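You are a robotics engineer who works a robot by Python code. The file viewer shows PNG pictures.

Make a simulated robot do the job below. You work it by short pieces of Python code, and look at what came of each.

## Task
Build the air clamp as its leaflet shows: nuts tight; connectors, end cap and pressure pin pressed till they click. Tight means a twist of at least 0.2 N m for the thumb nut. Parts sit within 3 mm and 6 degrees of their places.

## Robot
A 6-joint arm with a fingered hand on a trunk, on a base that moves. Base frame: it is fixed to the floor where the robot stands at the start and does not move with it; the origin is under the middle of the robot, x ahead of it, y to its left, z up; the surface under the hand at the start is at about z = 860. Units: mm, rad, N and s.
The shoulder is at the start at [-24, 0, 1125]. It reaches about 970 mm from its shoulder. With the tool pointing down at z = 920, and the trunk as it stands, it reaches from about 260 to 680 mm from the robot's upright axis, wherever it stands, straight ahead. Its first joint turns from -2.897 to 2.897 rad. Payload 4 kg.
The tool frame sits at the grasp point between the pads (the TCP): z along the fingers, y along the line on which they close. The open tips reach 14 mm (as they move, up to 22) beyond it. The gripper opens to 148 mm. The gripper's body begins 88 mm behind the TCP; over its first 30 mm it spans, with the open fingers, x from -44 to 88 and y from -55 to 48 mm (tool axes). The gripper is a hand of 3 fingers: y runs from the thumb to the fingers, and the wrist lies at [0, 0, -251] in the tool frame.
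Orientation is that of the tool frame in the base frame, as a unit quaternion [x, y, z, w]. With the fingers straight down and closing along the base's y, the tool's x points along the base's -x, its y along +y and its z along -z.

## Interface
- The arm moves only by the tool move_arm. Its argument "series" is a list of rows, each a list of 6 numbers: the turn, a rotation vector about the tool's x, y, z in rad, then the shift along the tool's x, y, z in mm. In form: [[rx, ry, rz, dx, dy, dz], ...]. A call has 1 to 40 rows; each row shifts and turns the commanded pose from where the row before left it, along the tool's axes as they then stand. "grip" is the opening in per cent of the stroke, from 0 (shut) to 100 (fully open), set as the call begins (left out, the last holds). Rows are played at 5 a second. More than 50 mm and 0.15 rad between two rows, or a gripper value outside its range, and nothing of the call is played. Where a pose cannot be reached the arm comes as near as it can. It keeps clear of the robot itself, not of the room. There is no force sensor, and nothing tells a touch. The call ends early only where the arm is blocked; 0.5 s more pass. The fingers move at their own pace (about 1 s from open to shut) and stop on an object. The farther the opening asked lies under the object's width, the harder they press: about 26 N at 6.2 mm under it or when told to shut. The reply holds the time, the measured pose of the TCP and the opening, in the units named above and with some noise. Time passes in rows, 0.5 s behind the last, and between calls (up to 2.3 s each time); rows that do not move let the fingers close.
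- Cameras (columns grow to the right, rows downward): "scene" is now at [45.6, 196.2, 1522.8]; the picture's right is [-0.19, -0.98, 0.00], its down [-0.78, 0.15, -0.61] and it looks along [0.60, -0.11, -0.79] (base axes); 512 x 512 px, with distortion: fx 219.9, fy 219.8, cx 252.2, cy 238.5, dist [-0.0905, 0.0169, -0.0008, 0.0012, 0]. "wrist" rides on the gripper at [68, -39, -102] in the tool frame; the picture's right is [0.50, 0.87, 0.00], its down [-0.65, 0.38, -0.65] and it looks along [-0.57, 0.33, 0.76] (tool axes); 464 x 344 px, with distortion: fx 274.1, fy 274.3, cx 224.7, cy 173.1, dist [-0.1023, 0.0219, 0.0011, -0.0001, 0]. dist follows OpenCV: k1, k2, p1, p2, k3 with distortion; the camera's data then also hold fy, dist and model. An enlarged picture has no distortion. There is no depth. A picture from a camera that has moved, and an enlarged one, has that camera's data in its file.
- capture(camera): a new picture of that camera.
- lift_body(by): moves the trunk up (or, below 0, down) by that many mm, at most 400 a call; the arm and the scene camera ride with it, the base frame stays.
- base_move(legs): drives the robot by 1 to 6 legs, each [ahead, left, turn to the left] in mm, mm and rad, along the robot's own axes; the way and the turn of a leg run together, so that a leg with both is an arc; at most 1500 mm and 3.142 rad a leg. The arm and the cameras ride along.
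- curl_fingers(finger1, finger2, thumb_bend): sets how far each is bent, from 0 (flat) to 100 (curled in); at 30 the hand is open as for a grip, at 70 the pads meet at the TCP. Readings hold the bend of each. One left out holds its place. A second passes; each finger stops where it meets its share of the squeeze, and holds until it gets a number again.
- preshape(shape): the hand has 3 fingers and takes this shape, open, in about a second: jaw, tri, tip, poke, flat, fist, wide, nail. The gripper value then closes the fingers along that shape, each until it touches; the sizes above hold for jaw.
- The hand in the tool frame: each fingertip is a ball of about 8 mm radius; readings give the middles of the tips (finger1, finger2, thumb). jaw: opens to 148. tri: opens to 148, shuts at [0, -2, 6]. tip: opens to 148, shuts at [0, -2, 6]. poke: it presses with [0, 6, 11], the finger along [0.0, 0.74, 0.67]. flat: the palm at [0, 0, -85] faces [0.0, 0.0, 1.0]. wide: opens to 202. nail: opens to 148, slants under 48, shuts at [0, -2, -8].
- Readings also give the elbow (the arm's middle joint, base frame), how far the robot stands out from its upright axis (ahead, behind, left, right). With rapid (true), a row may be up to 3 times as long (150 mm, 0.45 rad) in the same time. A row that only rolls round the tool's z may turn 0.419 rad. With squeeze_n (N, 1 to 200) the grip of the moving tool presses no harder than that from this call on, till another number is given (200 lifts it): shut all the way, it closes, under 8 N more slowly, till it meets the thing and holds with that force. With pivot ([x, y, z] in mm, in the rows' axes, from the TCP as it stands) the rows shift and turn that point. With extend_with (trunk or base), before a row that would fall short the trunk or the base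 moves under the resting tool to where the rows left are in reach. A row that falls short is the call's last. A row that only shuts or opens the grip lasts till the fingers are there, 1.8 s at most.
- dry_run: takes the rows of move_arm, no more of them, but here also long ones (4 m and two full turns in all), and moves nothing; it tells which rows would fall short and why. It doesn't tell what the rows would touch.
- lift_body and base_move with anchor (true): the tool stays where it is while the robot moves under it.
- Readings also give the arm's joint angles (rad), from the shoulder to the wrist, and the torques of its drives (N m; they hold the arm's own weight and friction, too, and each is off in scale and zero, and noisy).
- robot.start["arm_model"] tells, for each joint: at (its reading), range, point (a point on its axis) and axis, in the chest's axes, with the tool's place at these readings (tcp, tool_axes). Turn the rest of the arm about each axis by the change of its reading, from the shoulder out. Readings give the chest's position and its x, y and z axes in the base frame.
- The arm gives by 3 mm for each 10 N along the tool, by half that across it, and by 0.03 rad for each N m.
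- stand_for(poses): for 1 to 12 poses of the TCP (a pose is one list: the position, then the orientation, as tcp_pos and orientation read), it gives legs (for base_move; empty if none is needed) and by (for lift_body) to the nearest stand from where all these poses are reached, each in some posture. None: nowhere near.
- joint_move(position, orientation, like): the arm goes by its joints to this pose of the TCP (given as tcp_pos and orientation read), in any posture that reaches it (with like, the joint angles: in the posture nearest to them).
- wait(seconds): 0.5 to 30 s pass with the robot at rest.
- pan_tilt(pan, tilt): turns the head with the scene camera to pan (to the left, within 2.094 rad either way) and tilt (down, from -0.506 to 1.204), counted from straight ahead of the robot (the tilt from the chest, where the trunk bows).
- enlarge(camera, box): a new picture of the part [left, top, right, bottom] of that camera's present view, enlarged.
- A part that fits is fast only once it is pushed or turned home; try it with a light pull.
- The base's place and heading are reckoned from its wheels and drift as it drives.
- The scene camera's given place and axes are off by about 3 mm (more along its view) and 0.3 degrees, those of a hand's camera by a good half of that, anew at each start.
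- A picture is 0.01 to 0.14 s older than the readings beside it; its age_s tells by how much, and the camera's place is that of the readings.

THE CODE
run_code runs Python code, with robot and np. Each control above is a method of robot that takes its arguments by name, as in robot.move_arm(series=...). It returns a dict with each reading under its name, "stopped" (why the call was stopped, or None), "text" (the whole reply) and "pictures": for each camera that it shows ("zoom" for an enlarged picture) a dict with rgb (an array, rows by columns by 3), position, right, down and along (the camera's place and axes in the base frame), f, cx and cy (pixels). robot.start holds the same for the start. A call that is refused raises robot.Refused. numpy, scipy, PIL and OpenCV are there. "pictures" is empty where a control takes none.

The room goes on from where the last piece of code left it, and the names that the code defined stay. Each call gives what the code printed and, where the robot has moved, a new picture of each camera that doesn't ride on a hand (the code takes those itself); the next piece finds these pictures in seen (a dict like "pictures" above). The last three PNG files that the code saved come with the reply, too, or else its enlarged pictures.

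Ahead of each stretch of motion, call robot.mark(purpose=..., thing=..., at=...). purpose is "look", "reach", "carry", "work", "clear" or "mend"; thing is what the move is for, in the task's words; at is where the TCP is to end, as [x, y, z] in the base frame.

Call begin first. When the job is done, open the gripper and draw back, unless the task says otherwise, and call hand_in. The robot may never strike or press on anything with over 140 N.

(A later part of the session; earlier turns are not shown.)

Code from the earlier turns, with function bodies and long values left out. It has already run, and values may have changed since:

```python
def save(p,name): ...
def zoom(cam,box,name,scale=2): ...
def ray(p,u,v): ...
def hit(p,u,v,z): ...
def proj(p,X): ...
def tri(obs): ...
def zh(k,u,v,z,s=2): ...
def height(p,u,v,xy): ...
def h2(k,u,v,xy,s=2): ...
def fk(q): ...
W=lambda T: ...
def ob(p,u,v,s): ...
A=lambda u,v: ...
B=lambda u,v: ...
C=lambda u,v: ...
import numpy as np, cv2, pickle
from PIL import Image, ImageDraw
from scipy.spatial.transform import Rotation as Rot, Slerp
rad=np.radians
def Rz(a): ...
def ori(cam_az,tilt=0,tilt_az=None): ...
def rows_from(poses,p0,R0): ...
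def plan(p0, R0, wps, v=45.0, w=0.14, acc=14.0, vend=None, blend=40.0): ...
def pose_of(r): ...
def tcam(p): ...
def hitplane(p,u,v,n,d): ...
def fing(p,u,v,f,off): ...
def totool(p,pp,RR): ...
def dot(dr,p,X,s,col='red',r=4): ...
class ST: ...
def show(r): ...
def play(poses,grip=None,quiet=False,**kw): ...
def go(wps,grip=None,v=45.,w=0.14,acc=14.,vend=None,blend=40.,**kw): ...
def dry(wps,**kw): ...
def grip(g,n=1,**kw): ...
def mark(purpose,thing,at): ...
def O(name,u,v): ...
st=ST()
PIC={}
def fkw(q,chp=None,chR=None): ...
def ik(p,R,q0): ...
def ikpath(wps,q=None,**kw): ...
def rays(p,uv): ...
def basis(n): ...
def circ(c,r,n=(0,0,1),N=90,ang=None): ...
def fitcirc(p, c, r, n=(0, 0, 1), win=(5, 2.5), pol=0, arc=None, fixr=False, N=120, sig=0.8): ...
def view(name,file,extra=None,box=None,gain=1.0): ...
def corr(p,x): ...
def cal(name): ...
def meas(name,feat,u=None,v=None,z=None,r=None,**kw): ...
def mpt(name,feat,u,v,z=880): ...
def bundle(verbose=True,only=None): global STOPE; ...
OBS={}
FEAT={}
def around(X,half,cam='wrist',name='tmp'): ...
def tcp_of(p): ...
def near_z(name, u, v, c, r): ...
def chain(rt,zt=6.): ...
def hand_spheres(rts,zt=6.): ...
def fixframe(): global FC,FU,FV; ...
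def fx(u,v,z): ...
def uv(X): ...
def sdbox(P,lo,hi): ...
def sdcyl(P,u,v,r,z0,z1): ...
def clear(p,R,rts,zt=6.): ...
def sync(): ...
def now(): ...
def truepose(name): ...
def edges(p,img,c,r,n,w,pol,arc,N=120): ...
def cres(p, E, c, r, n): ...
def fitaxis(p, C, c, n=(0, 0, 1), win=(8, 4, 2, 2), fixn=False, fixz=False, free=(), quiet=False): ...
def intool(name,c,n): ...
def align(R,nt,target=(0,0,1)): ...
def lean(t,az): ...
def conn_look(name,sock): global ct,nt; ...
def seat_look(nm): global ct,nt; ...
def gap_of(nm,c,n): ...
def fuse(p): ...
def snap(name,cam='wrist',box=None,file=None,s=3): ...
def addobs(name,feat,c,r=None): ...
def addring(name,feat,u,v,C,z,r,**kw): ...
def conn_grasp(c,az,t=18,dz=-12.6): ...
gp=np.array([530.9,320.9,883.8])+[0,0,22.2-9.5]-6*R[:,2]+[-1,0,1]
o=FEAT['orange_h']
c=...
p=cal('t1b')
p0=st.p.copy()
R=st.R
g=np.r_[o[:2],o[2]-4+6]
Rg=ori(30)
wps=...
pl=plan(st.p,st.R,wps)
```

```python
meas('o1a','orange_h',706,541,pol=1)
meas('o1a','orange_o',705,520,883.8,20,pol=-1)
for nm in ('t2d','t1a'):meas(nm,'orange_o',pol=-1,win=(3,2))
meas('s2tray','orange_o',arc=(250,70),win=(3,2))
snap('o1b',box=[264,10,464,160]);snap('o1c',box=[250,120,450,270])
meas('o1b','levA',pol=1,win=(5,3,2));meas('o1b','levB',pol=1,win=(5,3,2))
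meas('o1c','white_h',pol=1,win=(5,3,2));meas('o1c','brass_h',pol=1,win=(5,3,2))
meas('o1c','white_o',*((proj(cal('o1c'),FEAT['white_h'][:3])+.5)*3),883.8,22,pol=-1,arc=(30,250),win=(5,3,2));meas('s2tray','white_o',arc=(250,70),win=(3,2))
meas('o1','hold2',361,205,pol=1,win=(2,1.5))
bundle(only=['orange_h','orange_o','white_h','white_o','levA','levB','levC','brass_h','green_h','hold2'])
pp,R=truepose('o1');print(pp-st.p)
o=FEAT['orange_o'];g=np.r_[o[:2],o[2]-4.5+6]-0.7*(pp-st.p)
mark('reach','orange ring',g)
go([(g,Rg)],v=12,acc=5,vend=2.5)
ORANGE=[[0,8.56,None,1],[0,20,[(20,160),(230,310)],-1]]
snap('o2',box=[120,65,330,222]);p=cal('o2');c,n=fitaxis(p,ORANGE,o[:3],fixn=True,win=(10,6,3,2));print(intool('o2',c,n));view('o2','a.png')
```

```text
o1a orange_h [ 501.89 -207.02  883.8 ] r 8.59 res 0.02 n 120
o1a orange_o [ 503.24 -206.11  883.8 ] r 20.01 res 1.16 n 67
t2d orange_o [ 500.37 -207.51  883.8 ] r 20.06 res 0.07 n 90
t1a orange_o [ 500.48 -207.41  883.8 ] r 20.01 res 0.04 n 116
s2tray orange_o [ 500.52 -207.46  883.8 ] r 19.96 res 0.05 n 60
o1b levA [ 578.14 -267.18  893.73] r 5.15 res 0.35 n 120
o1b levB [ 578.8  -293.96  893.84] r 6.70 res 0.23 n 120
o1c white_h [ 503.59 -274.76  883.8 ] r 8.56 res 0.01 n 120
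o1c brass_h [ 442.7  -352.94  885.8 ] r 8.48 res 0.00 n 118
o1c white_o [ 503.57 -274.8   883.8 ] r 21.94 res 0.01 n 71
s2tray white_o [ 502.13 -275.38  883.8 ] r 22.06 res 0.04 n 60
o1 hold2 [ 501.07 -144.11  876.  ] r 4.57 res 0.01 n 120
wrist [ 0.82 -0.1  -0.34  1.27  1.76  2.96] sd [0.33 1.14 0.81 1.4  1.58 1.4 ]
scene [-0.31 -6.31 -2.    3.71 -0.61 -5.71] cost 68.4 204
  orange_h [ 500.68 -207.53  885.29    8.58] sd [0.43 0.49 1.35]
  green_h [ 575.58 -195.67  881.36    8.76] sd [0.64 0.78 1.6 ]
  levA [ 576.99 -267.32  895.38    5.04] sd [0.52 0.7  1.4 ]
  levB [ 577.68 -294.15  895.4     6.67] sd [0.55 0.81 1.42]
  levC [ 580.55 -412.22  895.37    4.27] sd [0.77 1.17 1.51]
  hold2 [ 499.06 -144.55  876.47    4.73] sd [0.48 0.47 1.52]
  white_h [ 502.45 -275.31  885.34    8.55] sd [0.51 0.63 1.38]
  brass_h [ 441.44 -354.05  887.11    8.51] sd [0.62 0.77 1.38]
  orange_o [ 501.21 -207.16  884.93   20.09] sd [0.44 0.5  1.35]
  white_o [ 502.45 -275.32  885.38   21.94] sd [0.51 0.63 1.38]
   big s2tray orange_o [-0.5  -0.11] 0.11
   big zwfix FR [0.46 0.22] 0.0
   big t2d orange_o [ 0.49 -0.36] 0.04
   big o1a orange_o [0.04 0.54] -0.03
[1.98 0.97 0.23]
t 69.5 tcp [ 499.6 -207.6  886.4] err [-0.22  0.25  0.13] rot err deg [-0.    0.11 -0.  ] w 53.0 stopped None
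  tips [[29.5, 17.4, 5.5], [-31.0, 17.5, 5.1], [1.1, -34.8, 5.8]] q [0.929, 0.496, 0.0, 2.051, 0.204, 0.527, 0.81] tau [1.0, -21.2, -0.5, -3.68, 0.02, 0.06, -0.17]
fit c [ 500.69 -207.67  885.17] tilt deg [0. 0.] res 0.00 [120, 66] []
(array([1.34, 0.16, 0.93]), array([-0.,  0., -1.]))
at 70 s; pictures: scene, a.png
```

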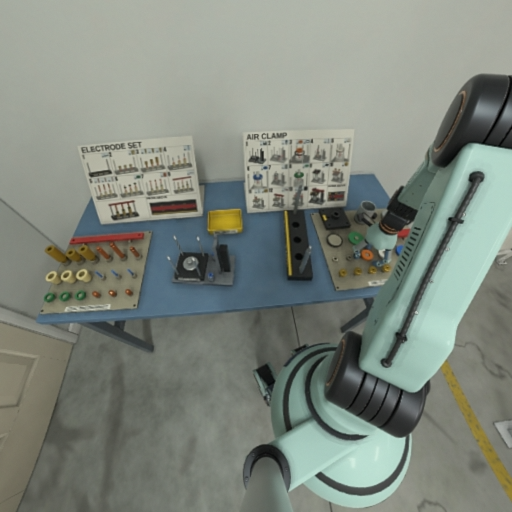

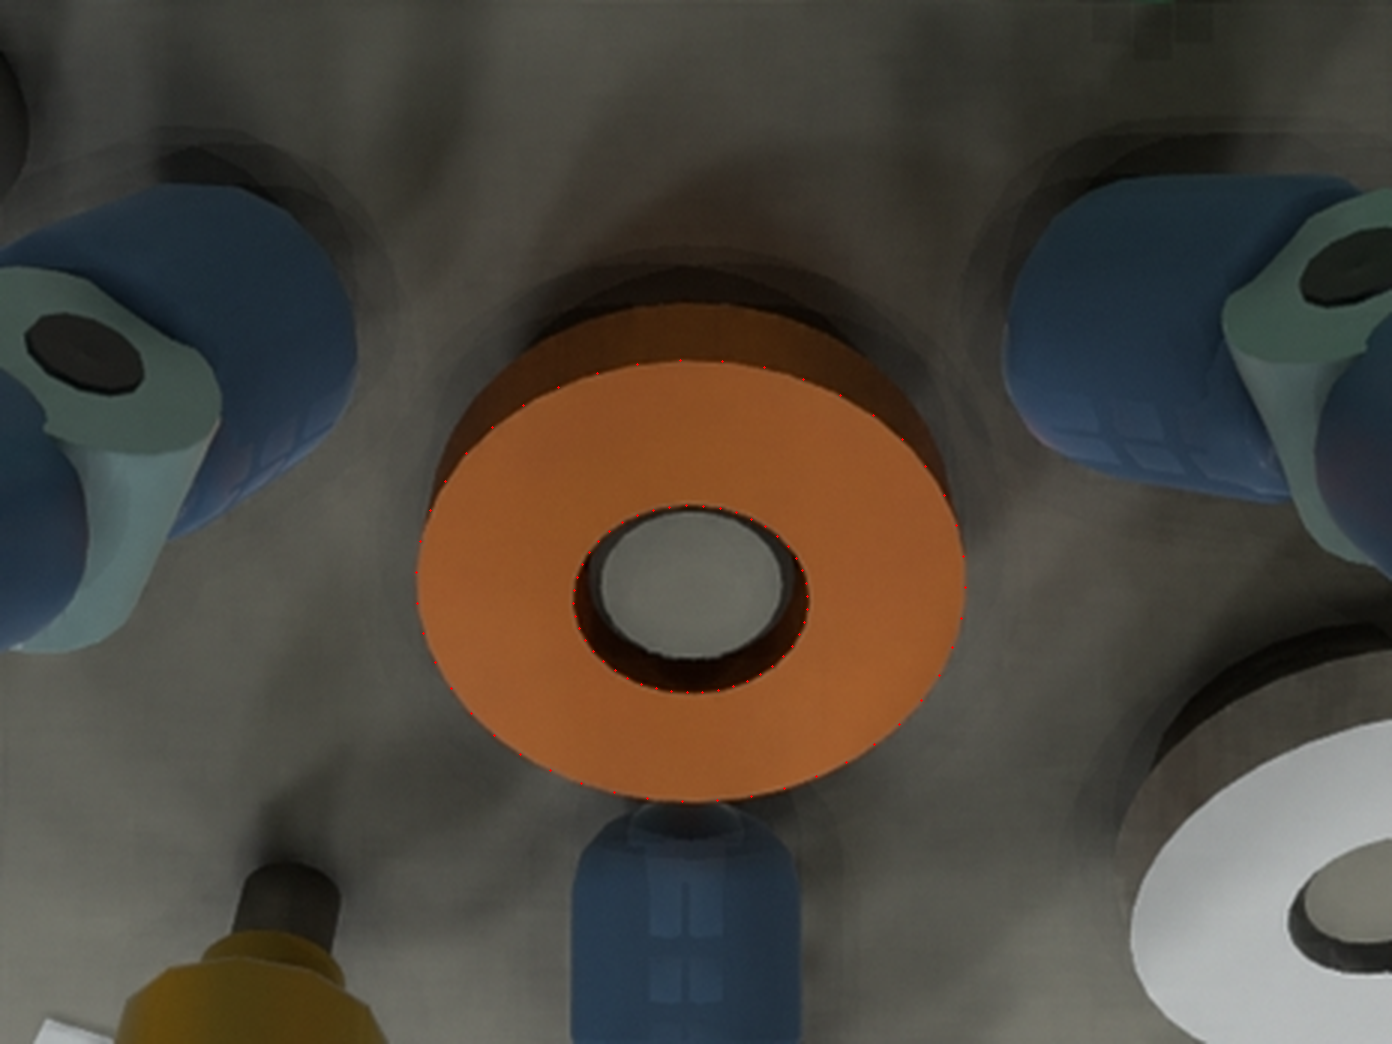

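```python
meas('o1a','orange_o',705,541,FEAT['orange_h'][2],20,pol=-1,win=(8,4,2))
meas('o2','orange_h',691,599,pol=1);meas('o2','orange_o',691,599,FEAT['orange_h'][2],20,pol=-1,win=(8,4,2))
for nm,f in (('o1b','levA'),('o1b','levB')):meas(nm,f,pol=1,win=(4,2,2))
bundle(only=['orange_h','orange_o','white_h','levA','levB','levC','brass_h','green_h','spig'])
p=cal('o2');c,n=fitaxis(p,ORANGE,FEAT['orange_h'][:3],fixn=True);ct,nt=intool('o2',c,n);print(ct)
mark('reach','orange ring',st.p)
d=st.R@(ct*[.7,.7,0])
play([(st.p+d,st.R)]+[(st.p+d,st.R)]*3,grip=0,squeeze_n=10)
snap('o3',box=[120,65,330,222]);p=cal('o3');c,n=fitaxis(p,ORANGE,c,win=(10,6,3,2));ct,nt=intool('o3',c,n);print(ct,nt);view('o3','a.png')
```

```text
o1a orange_o [ 500.54 -207.65  885.29] r 19.95 res 0.01 n 112
o2 orange_h [ 500.78 -207.62  885.29] r 8.58 res 0.02 n 120
o2 orange_o [ 500.75 -207.64  885.29] r 19.95 res 0.01 n 114
o1b levA [ 576.96 -267.35  895.38] r 5.13 res 0.32 n 120
o1b levB [ 577.68 -294.14  895.4 ] r 6.69 res 0.24 n 120
wrist [ 0.81 -0.42 -0.15  1.78  1.72  3.51] sd [0.32 1.06 0.78 1.37 1.55 1.39]
scene [ 0.1  -5.58 -1.96  4.37 -1.03 -5.28] cost 28.8 210
  orange_h [ 500.71 -207.56  884.6     8.6 ] sd [0.4  0.42 1.27]
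  green_h [ 575.42 -195.74  880.97    8.76] sd [0.62 0.74 1.52]
  spig [500.17 397.51 914.49   1.  ] sd [0.85 0.71 1.88]
  levA [ 577.16 -267.81  894.57    5.06] sd [0.49 0.64 1.32]
  levB [ 577.82 -294.75  894.61    6.7 ] sd [0.53 0.74 1.34]
  levC [ 580.48 -412.59  894.66    4.27] sd [0.74 1.1  1.43]
  white_h [ 502.37 -275.54  884.57    8.58] sd [0.49 0.56 1.3 ]
  brass_h [ 441.18 -354.09  886.56    8.52] sd [0.6  0.69 1.3 ]
  orange_o [ 500.71 -207.56  884.66   20.  ] sd [0.4  0.42 1.27]
   big zwfix FR [0.47 0.18] 0.0
fit c [ 500.79 -207.51  884.75] tilt deg [0. 0.] res 0.01 [120, 66] []
[1.45 0.09 1.36]
t 70.8 tcp [ 500.6 -207.9  885.6] err [-0.24  0.01 -0.67] rot err deg [-0.    0.11 -0.  ] w 35.2 stopped None
  tips [[22.1, 12.3, 6.2], [-22.0, 13.1, 6.4], [-0.1, -23.8, 6.2]] q [0.927, 0.497, 0.0, 2.047, 0.204, 0.529, 0.812] tau [0.97, -22.06, -0.73, -3.72, -0.06, 0.16, -0.17]
fit c [ 501.17 -208.27  886.43] tilt deg [ 0.15 -0.13] res 0.01 [101, 66] []
[ 0.57  0.37 -0.07] [ 0.  0. -1.]
at 71 s; pictures: scene, a.png
```

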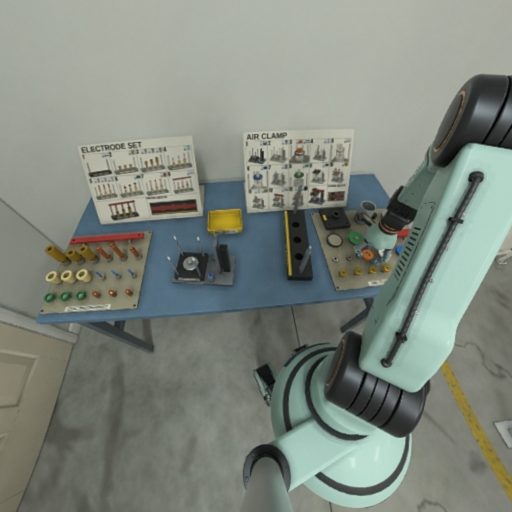

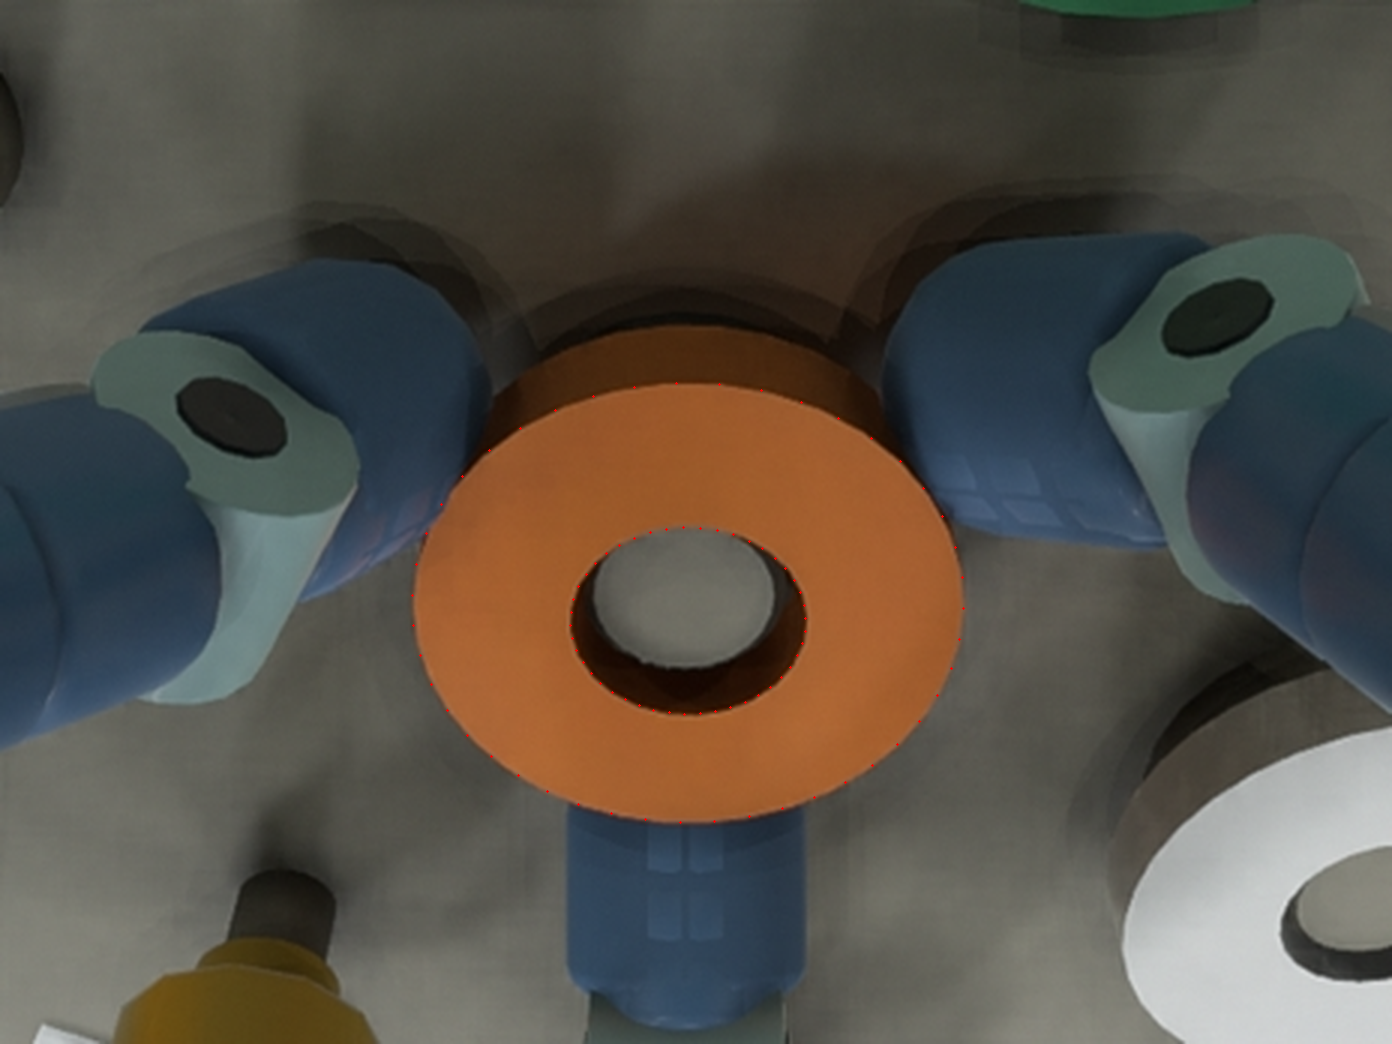

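```python
print(fixframe(),FC,uv(FEAT['spig']))
AZU=90+fixframe();Rf=ori(AZU)
p0=st.p.copy()
wps=[(p0+[0,0,25],st.R),(p0+[15,15,150],ori(36)),([550,40,1075],ori(55)),([530,300,1080],ori(78)),(fx(0,0,1070),Rf),(fx(0,0,1022),Rf)]
print(min([clear(p,R,26)[0] for p,R in plan(st.p,st.R,wps)],key=lambda k:k[1][0]))
mark('carry','orange ring',fx(0,0,911))
go(wps,vend=7,acc=10)
snap('o4',file='a.png');snap('o4a',box=around(fx(0,0,905),62),file='b.png')
snap('o4s',cam='scene',box=[140,190,240,290],file='c.png',s=2.5);
```

```text
-6.874997410509634 [ 499.94  396.82 1002.6 ] [ -0.71   0.15 914.49]
('FL', (18.2, 'f'))
t 75.8 tcp [ 499.2  398.1 1018.9] err [-0.74  1.28 -3.1 ] rot err deg [-0.2   0.15 -0.15] w 36.0 stopped None
  tips [[21.2, 13.7, 5.4], [-23.4, 13.2, 6.2], [0.5, -24.5, 5.0]] q [-0.463, 0.379, 0.0, 1.679, -0.07, 0.97, 1.485] tau [-0.48, -24.35, -0.55, -5.52, -0.08, 0.08, -0.18]
at 76 s; pictures: scene, a.png, b.png, c.png
```

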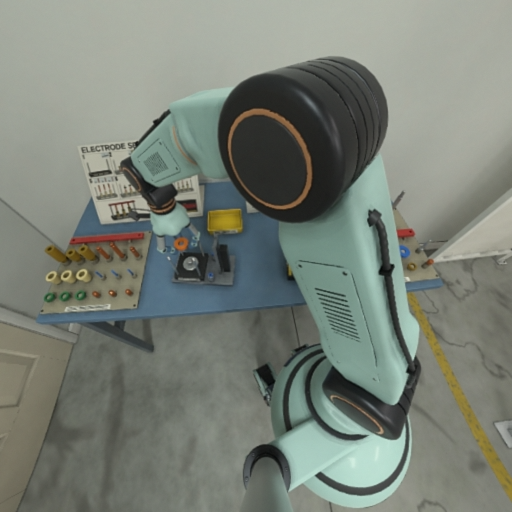

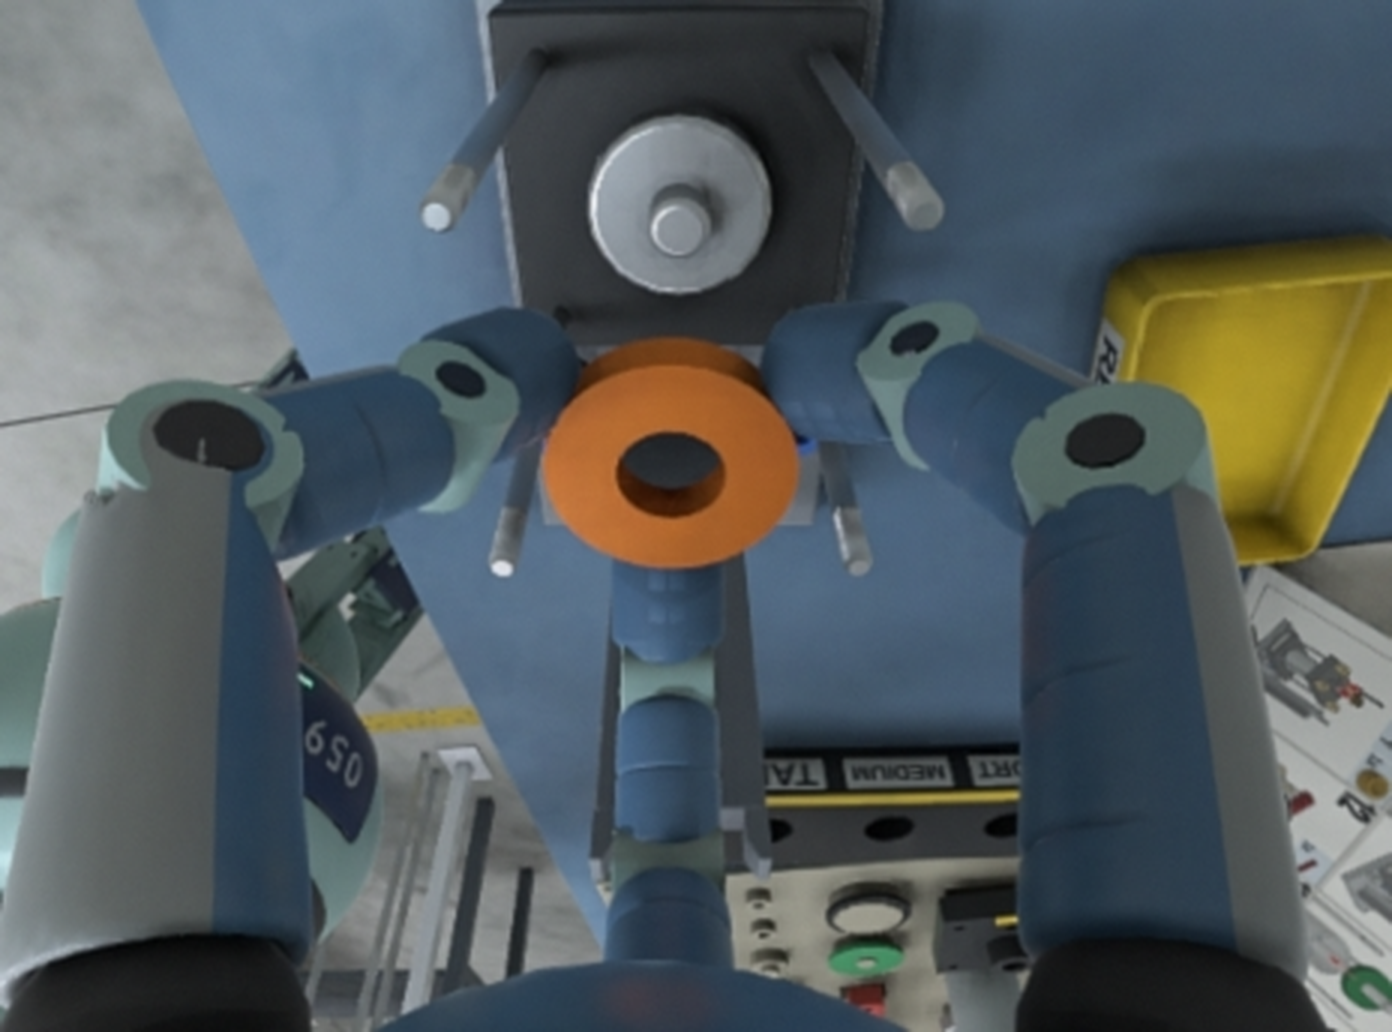

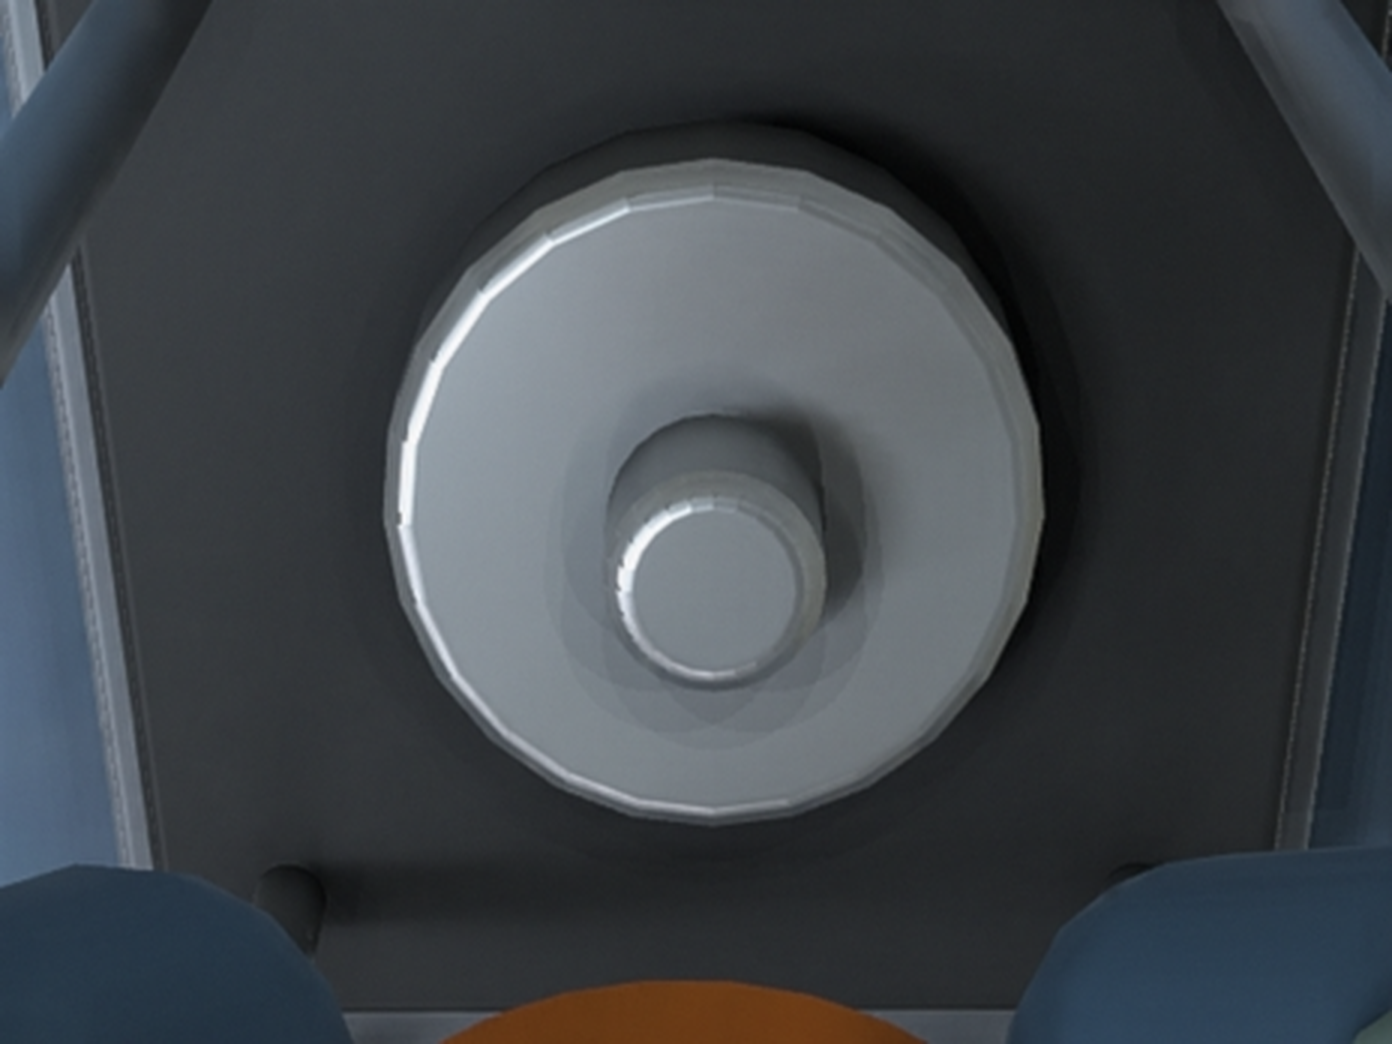

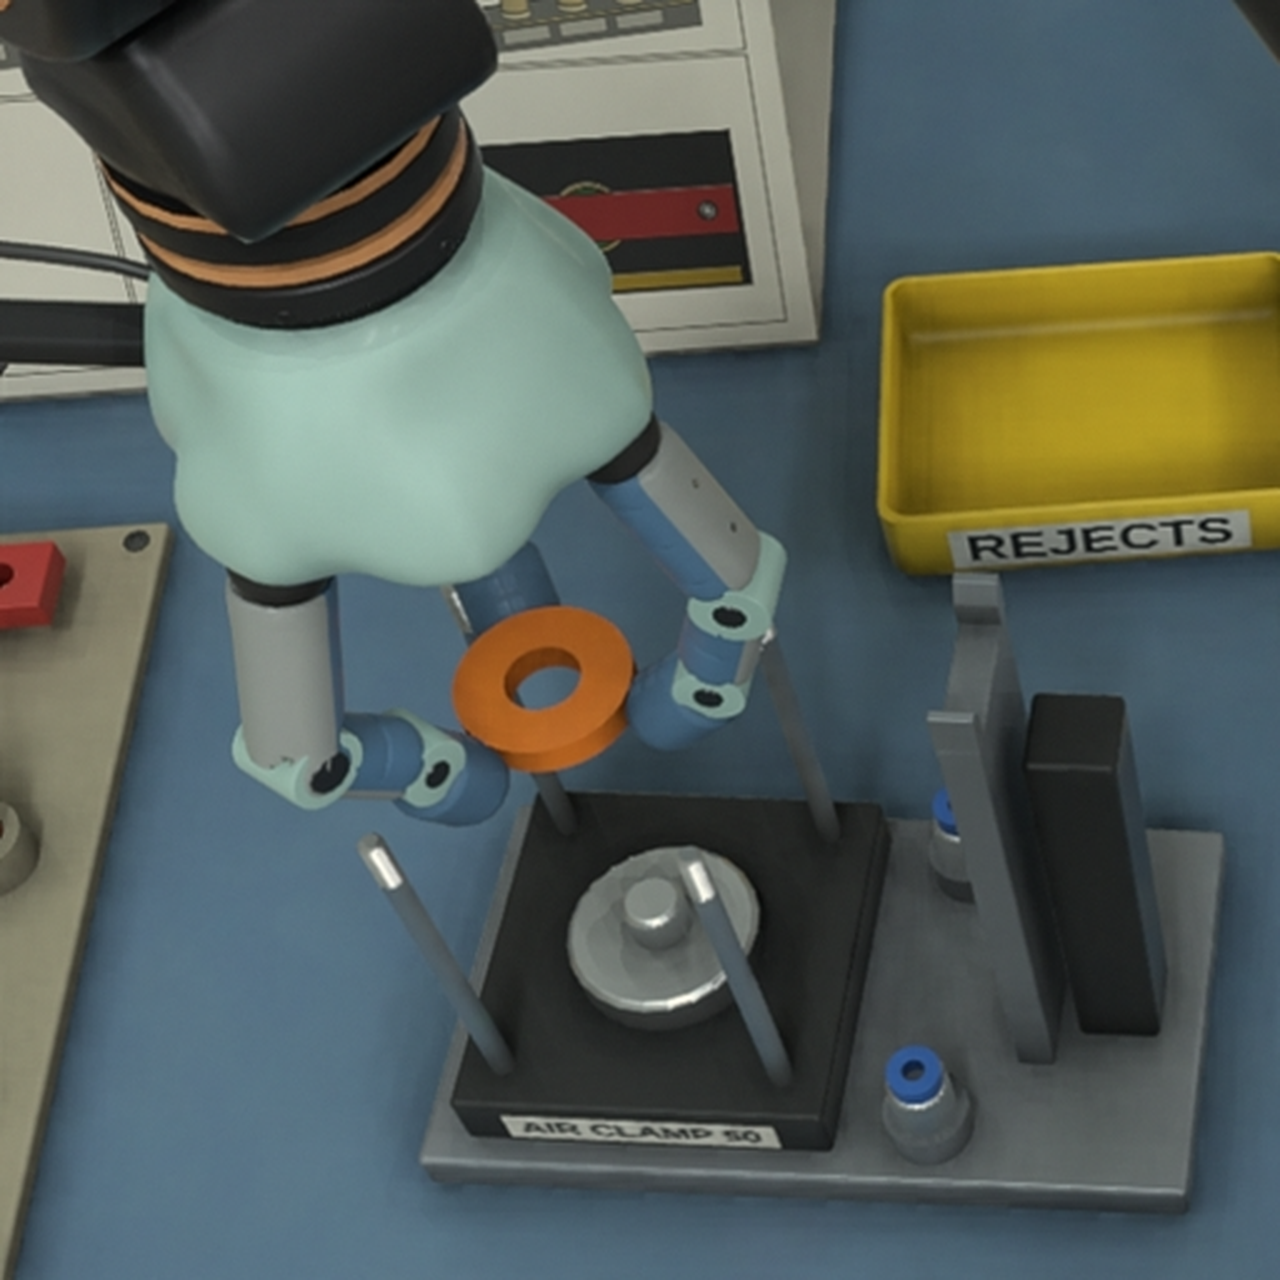

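```python
snap('o4b',box=[120,40,340,205]);snap('o4c',box=[120,65,330,222])
for f in ('FL','FR','BL','BR'):FEAT[f][3]=2.1
for f,(u,v) in dict(FL=(436,214),BL=(924,210),FR=(502,567),BR=(859,567)).items():
    X=hit(cal('o4'),*O('o4',u,v)[1:],FEAT[f][2]);snap('o4'+f,box=around(X,39));q=(proj(cal('o4'+f),X)+.5)*3
    meas('o4'+f,f,*q,pol=-1,win=(3,2));print('   ',FEAT[f])
ims=[]
for f in ('FL','BL','FR','BR'):
    view('o4'+f,'t.png');q=(np.array(OBS[('o4'+f,f)][:2])+.5)*3;ims.append(np.array(Image.open('t.png').crop((int(q[0])-150,int(q[1])-200,int(q[0])+150,int(q[1])+100))))
Image.fromarray(np.vstack([np.hstack(ims[:2]),np.hstack(ims[2:])])).resize((1000,1000)).save('a.png')
FEAT['spig'][3]=6
meas('o4a','spig',716,589,win=(3,2),r=6.0,pol=1,arc=(60,290))
meas('o4a','boss',714,500,903,24.5,pol=-1,arc=(350,190))
view('o4a','b.png')
meas('o4c','ring_o4',690,620,1019,20,pol=-1,win=(10,6,3,2),arc=[(20,160),(230,310)]);meas('o4s','ring_o4',543,678,1019,20,win=(4,2),arc=(170,10))
```

```text
o4FL FL [ 469.4   437.87 1002.13] r 2.22 res 0.70 n 59
    [ 468.72  436.81 1002.13    2.1 ]
o4BL BL [ 540.62  429.92 1002.81] r 2.20 res 0.56 n 50
    [ 539.68  428.09 1002.81    2.1 ]
o4FR FR [ 461.11  366.02 1002.86] r 1.99 res 0.02 n 120
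    [ 459.95  365.49 1002.86    2.1 ]
o4BR BR [ 532.69  357.02 1002.58] r 1.98 res 0.02 n 120
    [ 531.4   356.9  1002.58    2.1 ]
o4a spig [500.99 396.23 914.49] r 5.82 res 0.20 n 67
o4a boss [501.85 397.33 903.  ] r 23.98 res 0.39 n 66
o4c ring_o4 [ 499.39  397.64 1019.  ] r 20.08 res 0.25 n 55
o4s ring_o4 [ 499.57  398.24 1019.  ] r 19.98 res 0.06 n 68
at 76 s; pictures: t.png, a.png, b.png
```

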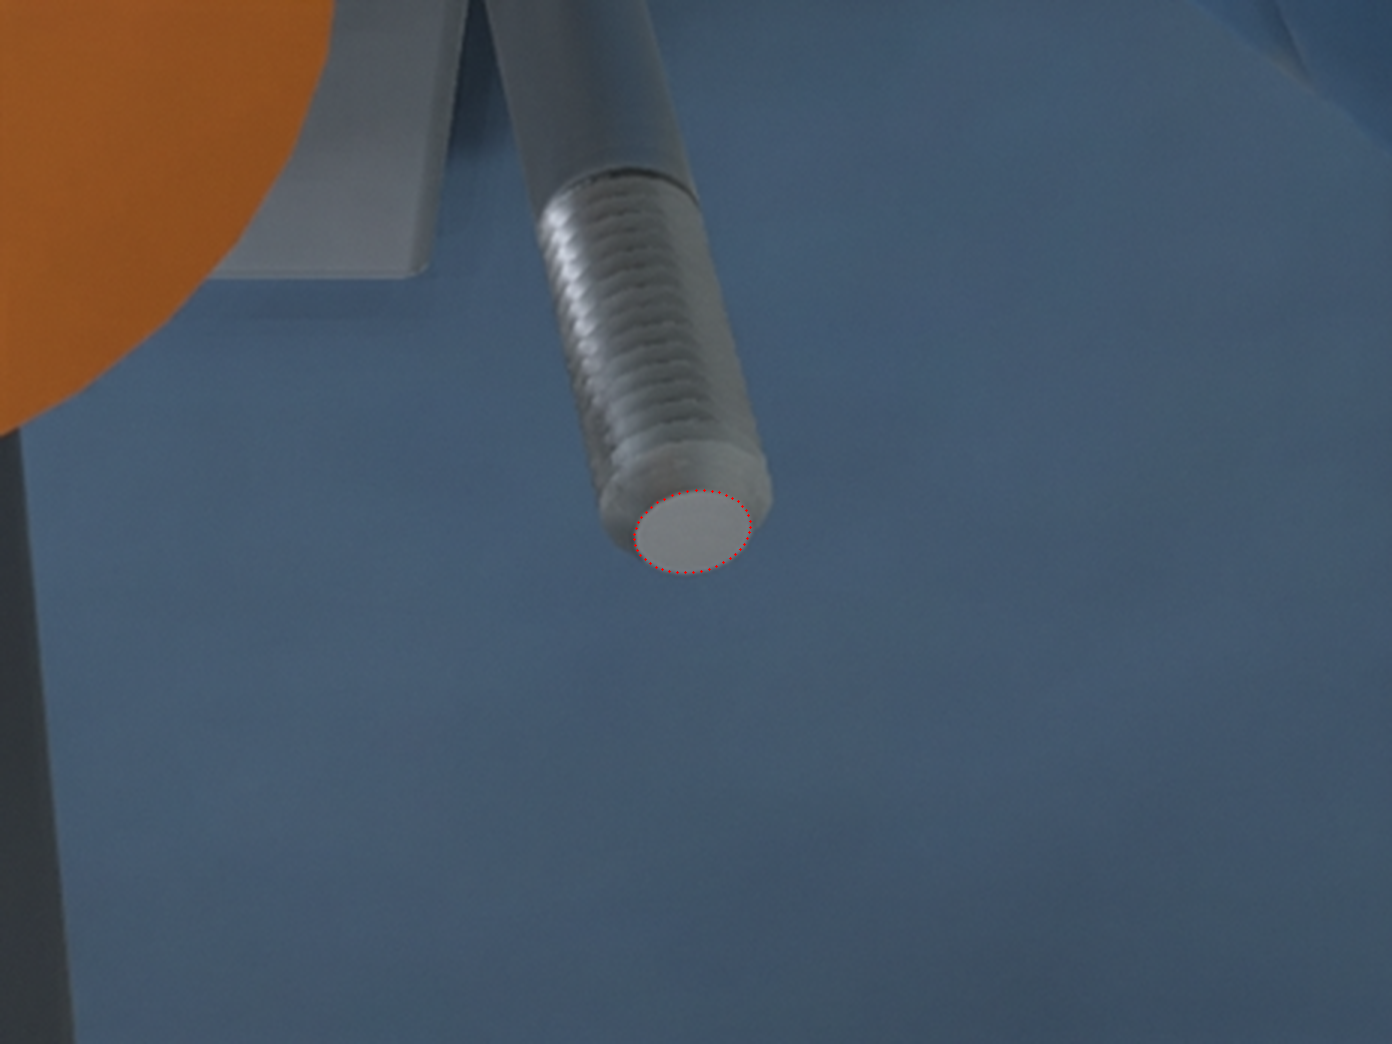

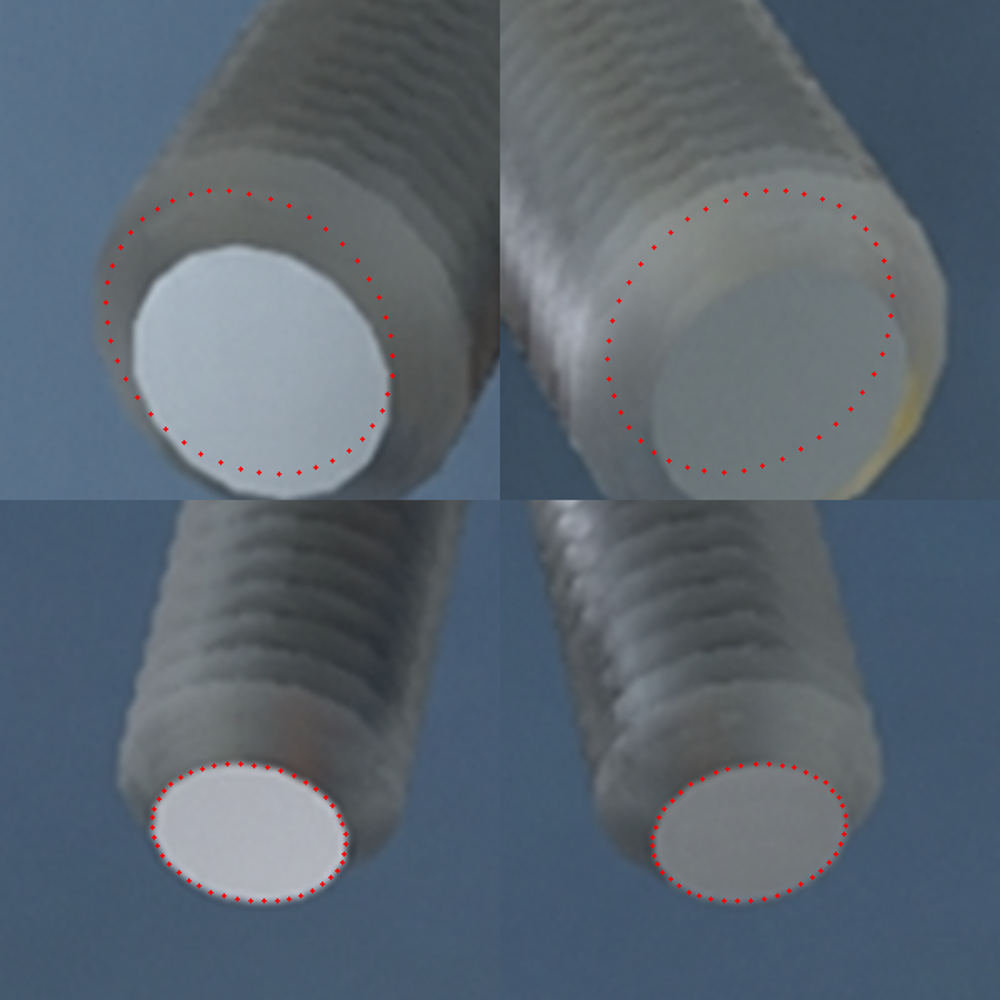

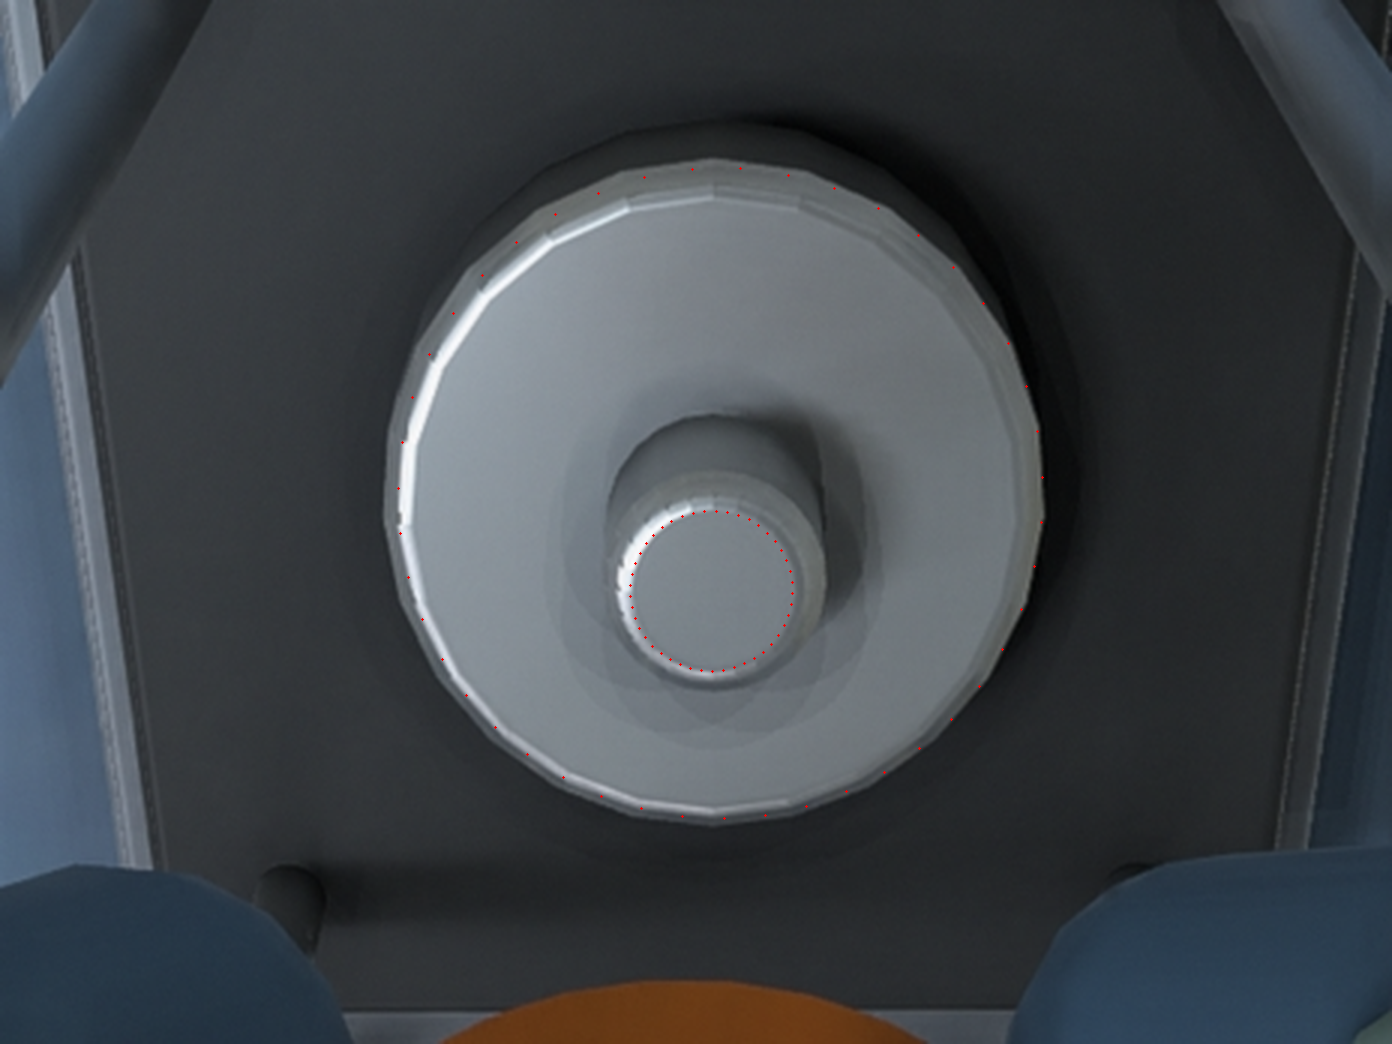

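```python
for f,d in dict(FL=(7.2,22.6),BL=(18,37)).items():
    q=(np.array(OBS[('o4'+f,f)][:2])+.5)*3+d
    meas('o4'+f,f,*q,r=2.0,pol=-1 if f=='FL' else 0,win=(2.5,1.5))
meas('o4a','boss',714,495,901,24.5,pol=-1,win=(3,2),arc=(185,355))
del OBS[('o4a','boss')],FEAT['boss']
meas('o4c','ring_o4',None,None,pol=-1,win=(8,4,2),arc=[(20,160),(230,310)])
src=open('lib3.py').read();exec(src)
bundle(only=['FL','FR','BL','BR','spig','ring_o4','s1','s2']);print(fixframe(),FC)
for f in ('FL','FR','BL','BR','spig','s1','s2'):print(f,uv(FEAT[f]))
p=cal('o4a');PIC['o4a']['marks'].clear()
print([round(near_z('o4a',714,v,FC,r),1) for v,r in ((121,24.6),(158,24.6),(198,22.7),(414,8),(470,8),(511,5.85))])
for u,v,z in ((385,515,901),(1044,515,901),(609,520,903),(826,570,911)):print(uv(hit(p,*O('o4a',u,v)[1:],z)))
p=cal('o4c');c,n=fitaxis(p,ORANGE,FEAT['ring_o4'][:3]);ct,nt=intool('o4c',c,n);print(ct,nt,uv(c))
pp,R=truepose('o4');print(uv(pp),pp-st.p,np.degrees(Rot.from_matrix(R@ori(90+fixframe()).T).as_rotvec()))
```

```text
o4FL FL [ 469.38  437.25 1002.13] r 1.99 res 0.02 n 120
o4BL BL [ 541.15  428.9  1002.81] r 1.98 res 0.18 n 98
o4a boss [501.59 399.22 901.  ] r 24.17 res 0.47 n 41
o4c ring_o4 [ 499.39  397.64 1019.  ] r 20.08 res 0.22 n 55
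wrist [ 0.84  0.1  -0.18  2.2   0.86  3.76] sd [0.3  0.97 0.75 1.3  1.43 1.26]
scene [ 0.08 -5.98 -2.45  4.19 -0.81 -4.41] cost 32.7 228
  s1 [453.11 330.51 885.49   4.41] sd [0.41 0.29 1.27]
  s2 [530.69 321.45 884.5    4.46] sd [0.39 0.38 1.31]
  FL [ 468.9   436.96 1002.77    1.99] sd [0.45 0.38 1.3 ]
  FR [ 460.44  365.67 1003.12    1.98] sd [0.41 0.35 1.23]
  BL [ 540.52  428.4  1002.95    1.98] sd [0.44 0.4  1.27]
  BR [ 531.91  356.91 1003.02    1.98] sd [0.42 0.39 1.26]
  spig [500.26 396.67 916.68   5.76] sd [0.46 0.4  1.39]
  ring_o4 [ 498.84  397.77 1019.94   19.93] sd [0.41 0.66 1.41]
   big zfix spig [ 0.45 -0.65] 0.0
   big zwfix BL [0.03 0.48] 0.0
-6.85915642983939 [ 500.44  396.98 1002.96]
FL [ -35.92  -36.09 1002.77]
FR [  35.87  -35.98 1003.12]
BL [ -35.98   36.04 1002.95]
BR [  36.03   36.03 1003.02]
spig [  0.34  -0.14 916.68]
s1 [ 71.65 -39.06 885.49]
s2 [ 71.38  39.05 884.5 ]
[893.1, 902.8, 905.3, 904.6, 916.1, 917.9]
[  0.51 -24.65 901.  ]
[  0.66  24.93 901.  ]
[  0.2   -7.74 903.  ]
[  0.94   8.21 911.  ]
fit c [ 498.88  398.09 1020.37] tilt deg [-0.38 -0.58] res 0.01 [120, 56] []
[ 0.17  0.36 -0.88] [-0.02 -0.   -1.  ] [  -0.91   -1.68 1020.37]
[  -0.94   -2.08 1019.49] [-1.45  1.35 -2.51] [-0.15  0.21 -0.18]
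at 76 s; pictures: none, as the robot has not moved
```

```python
AZU=90+fixframe()
Rt=ori(AZU,1.5,AZU+180)
Rcmd=Rot.from_rotvec(rad([.13,-.17,.15])).as_matrix()@Rt
err=pp-st.p
def place_cmd(target,ctool,Rtrue,err): return np.array(target)-Rtrue@ctool-err
t1=place_cmd(fx(0,0,1005),ct,Rt,err*[.7,.7,.5]);t2=place_cmd(fx(0,0,929),ct,Rt,err*[.4,.4,.4])
mark('carry','orange ring',fx(0,0,913))
go([(t1,Rcmd),(t2,Rcmd)],v=14,acc=5,vend=3,blend=6)
snap('o5',box=[120,50,330,207]);p=cal('o5');pp,R=tcp_of(PIC['o5']);c,n=fitaxis(p,ORANGE,pp+R@ct,R@nt);print(uv(c),intool('o5',c,n))
view('o5','a.png',extra=[(circ(fx(0,0,902.8),24.7),'yellow'),(circ(fx(0,0,917),5.85),'yellow')])
snap('o5s',cam='scene',box=[150,205,235,290],file='b.png',s=2.5);
```

```text
t 78.1 tcp [502.3 398.  927.2] err [ 1.66  1.45 -1.93] rot err deg [-0.13 -0.06 -0.16] w 36.0 stopped None
  tips [[21.5, 12.2, 4.6], [-21.7, 13.1, 4.6], [0.5, -24.5, 5.0]] q [-0.442, 0.506, 0.0, 1.768, -0.065, 0.724, 1.47] tau [-0.93, -25.56, -0.43, -4.85, -0.12, 0.05, -0.06]
fit c [502.9  398.61 928.6 ] tilt deg [-0.81 -1.58] res 0.01 [120, 65] []
[ -1.91   2.25 928.6 ] (array([ 0.82,  0.45, -0.77]), array([-0., -0., -1.]))
at 78 s; pictures: scene, a.png, b.png
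```

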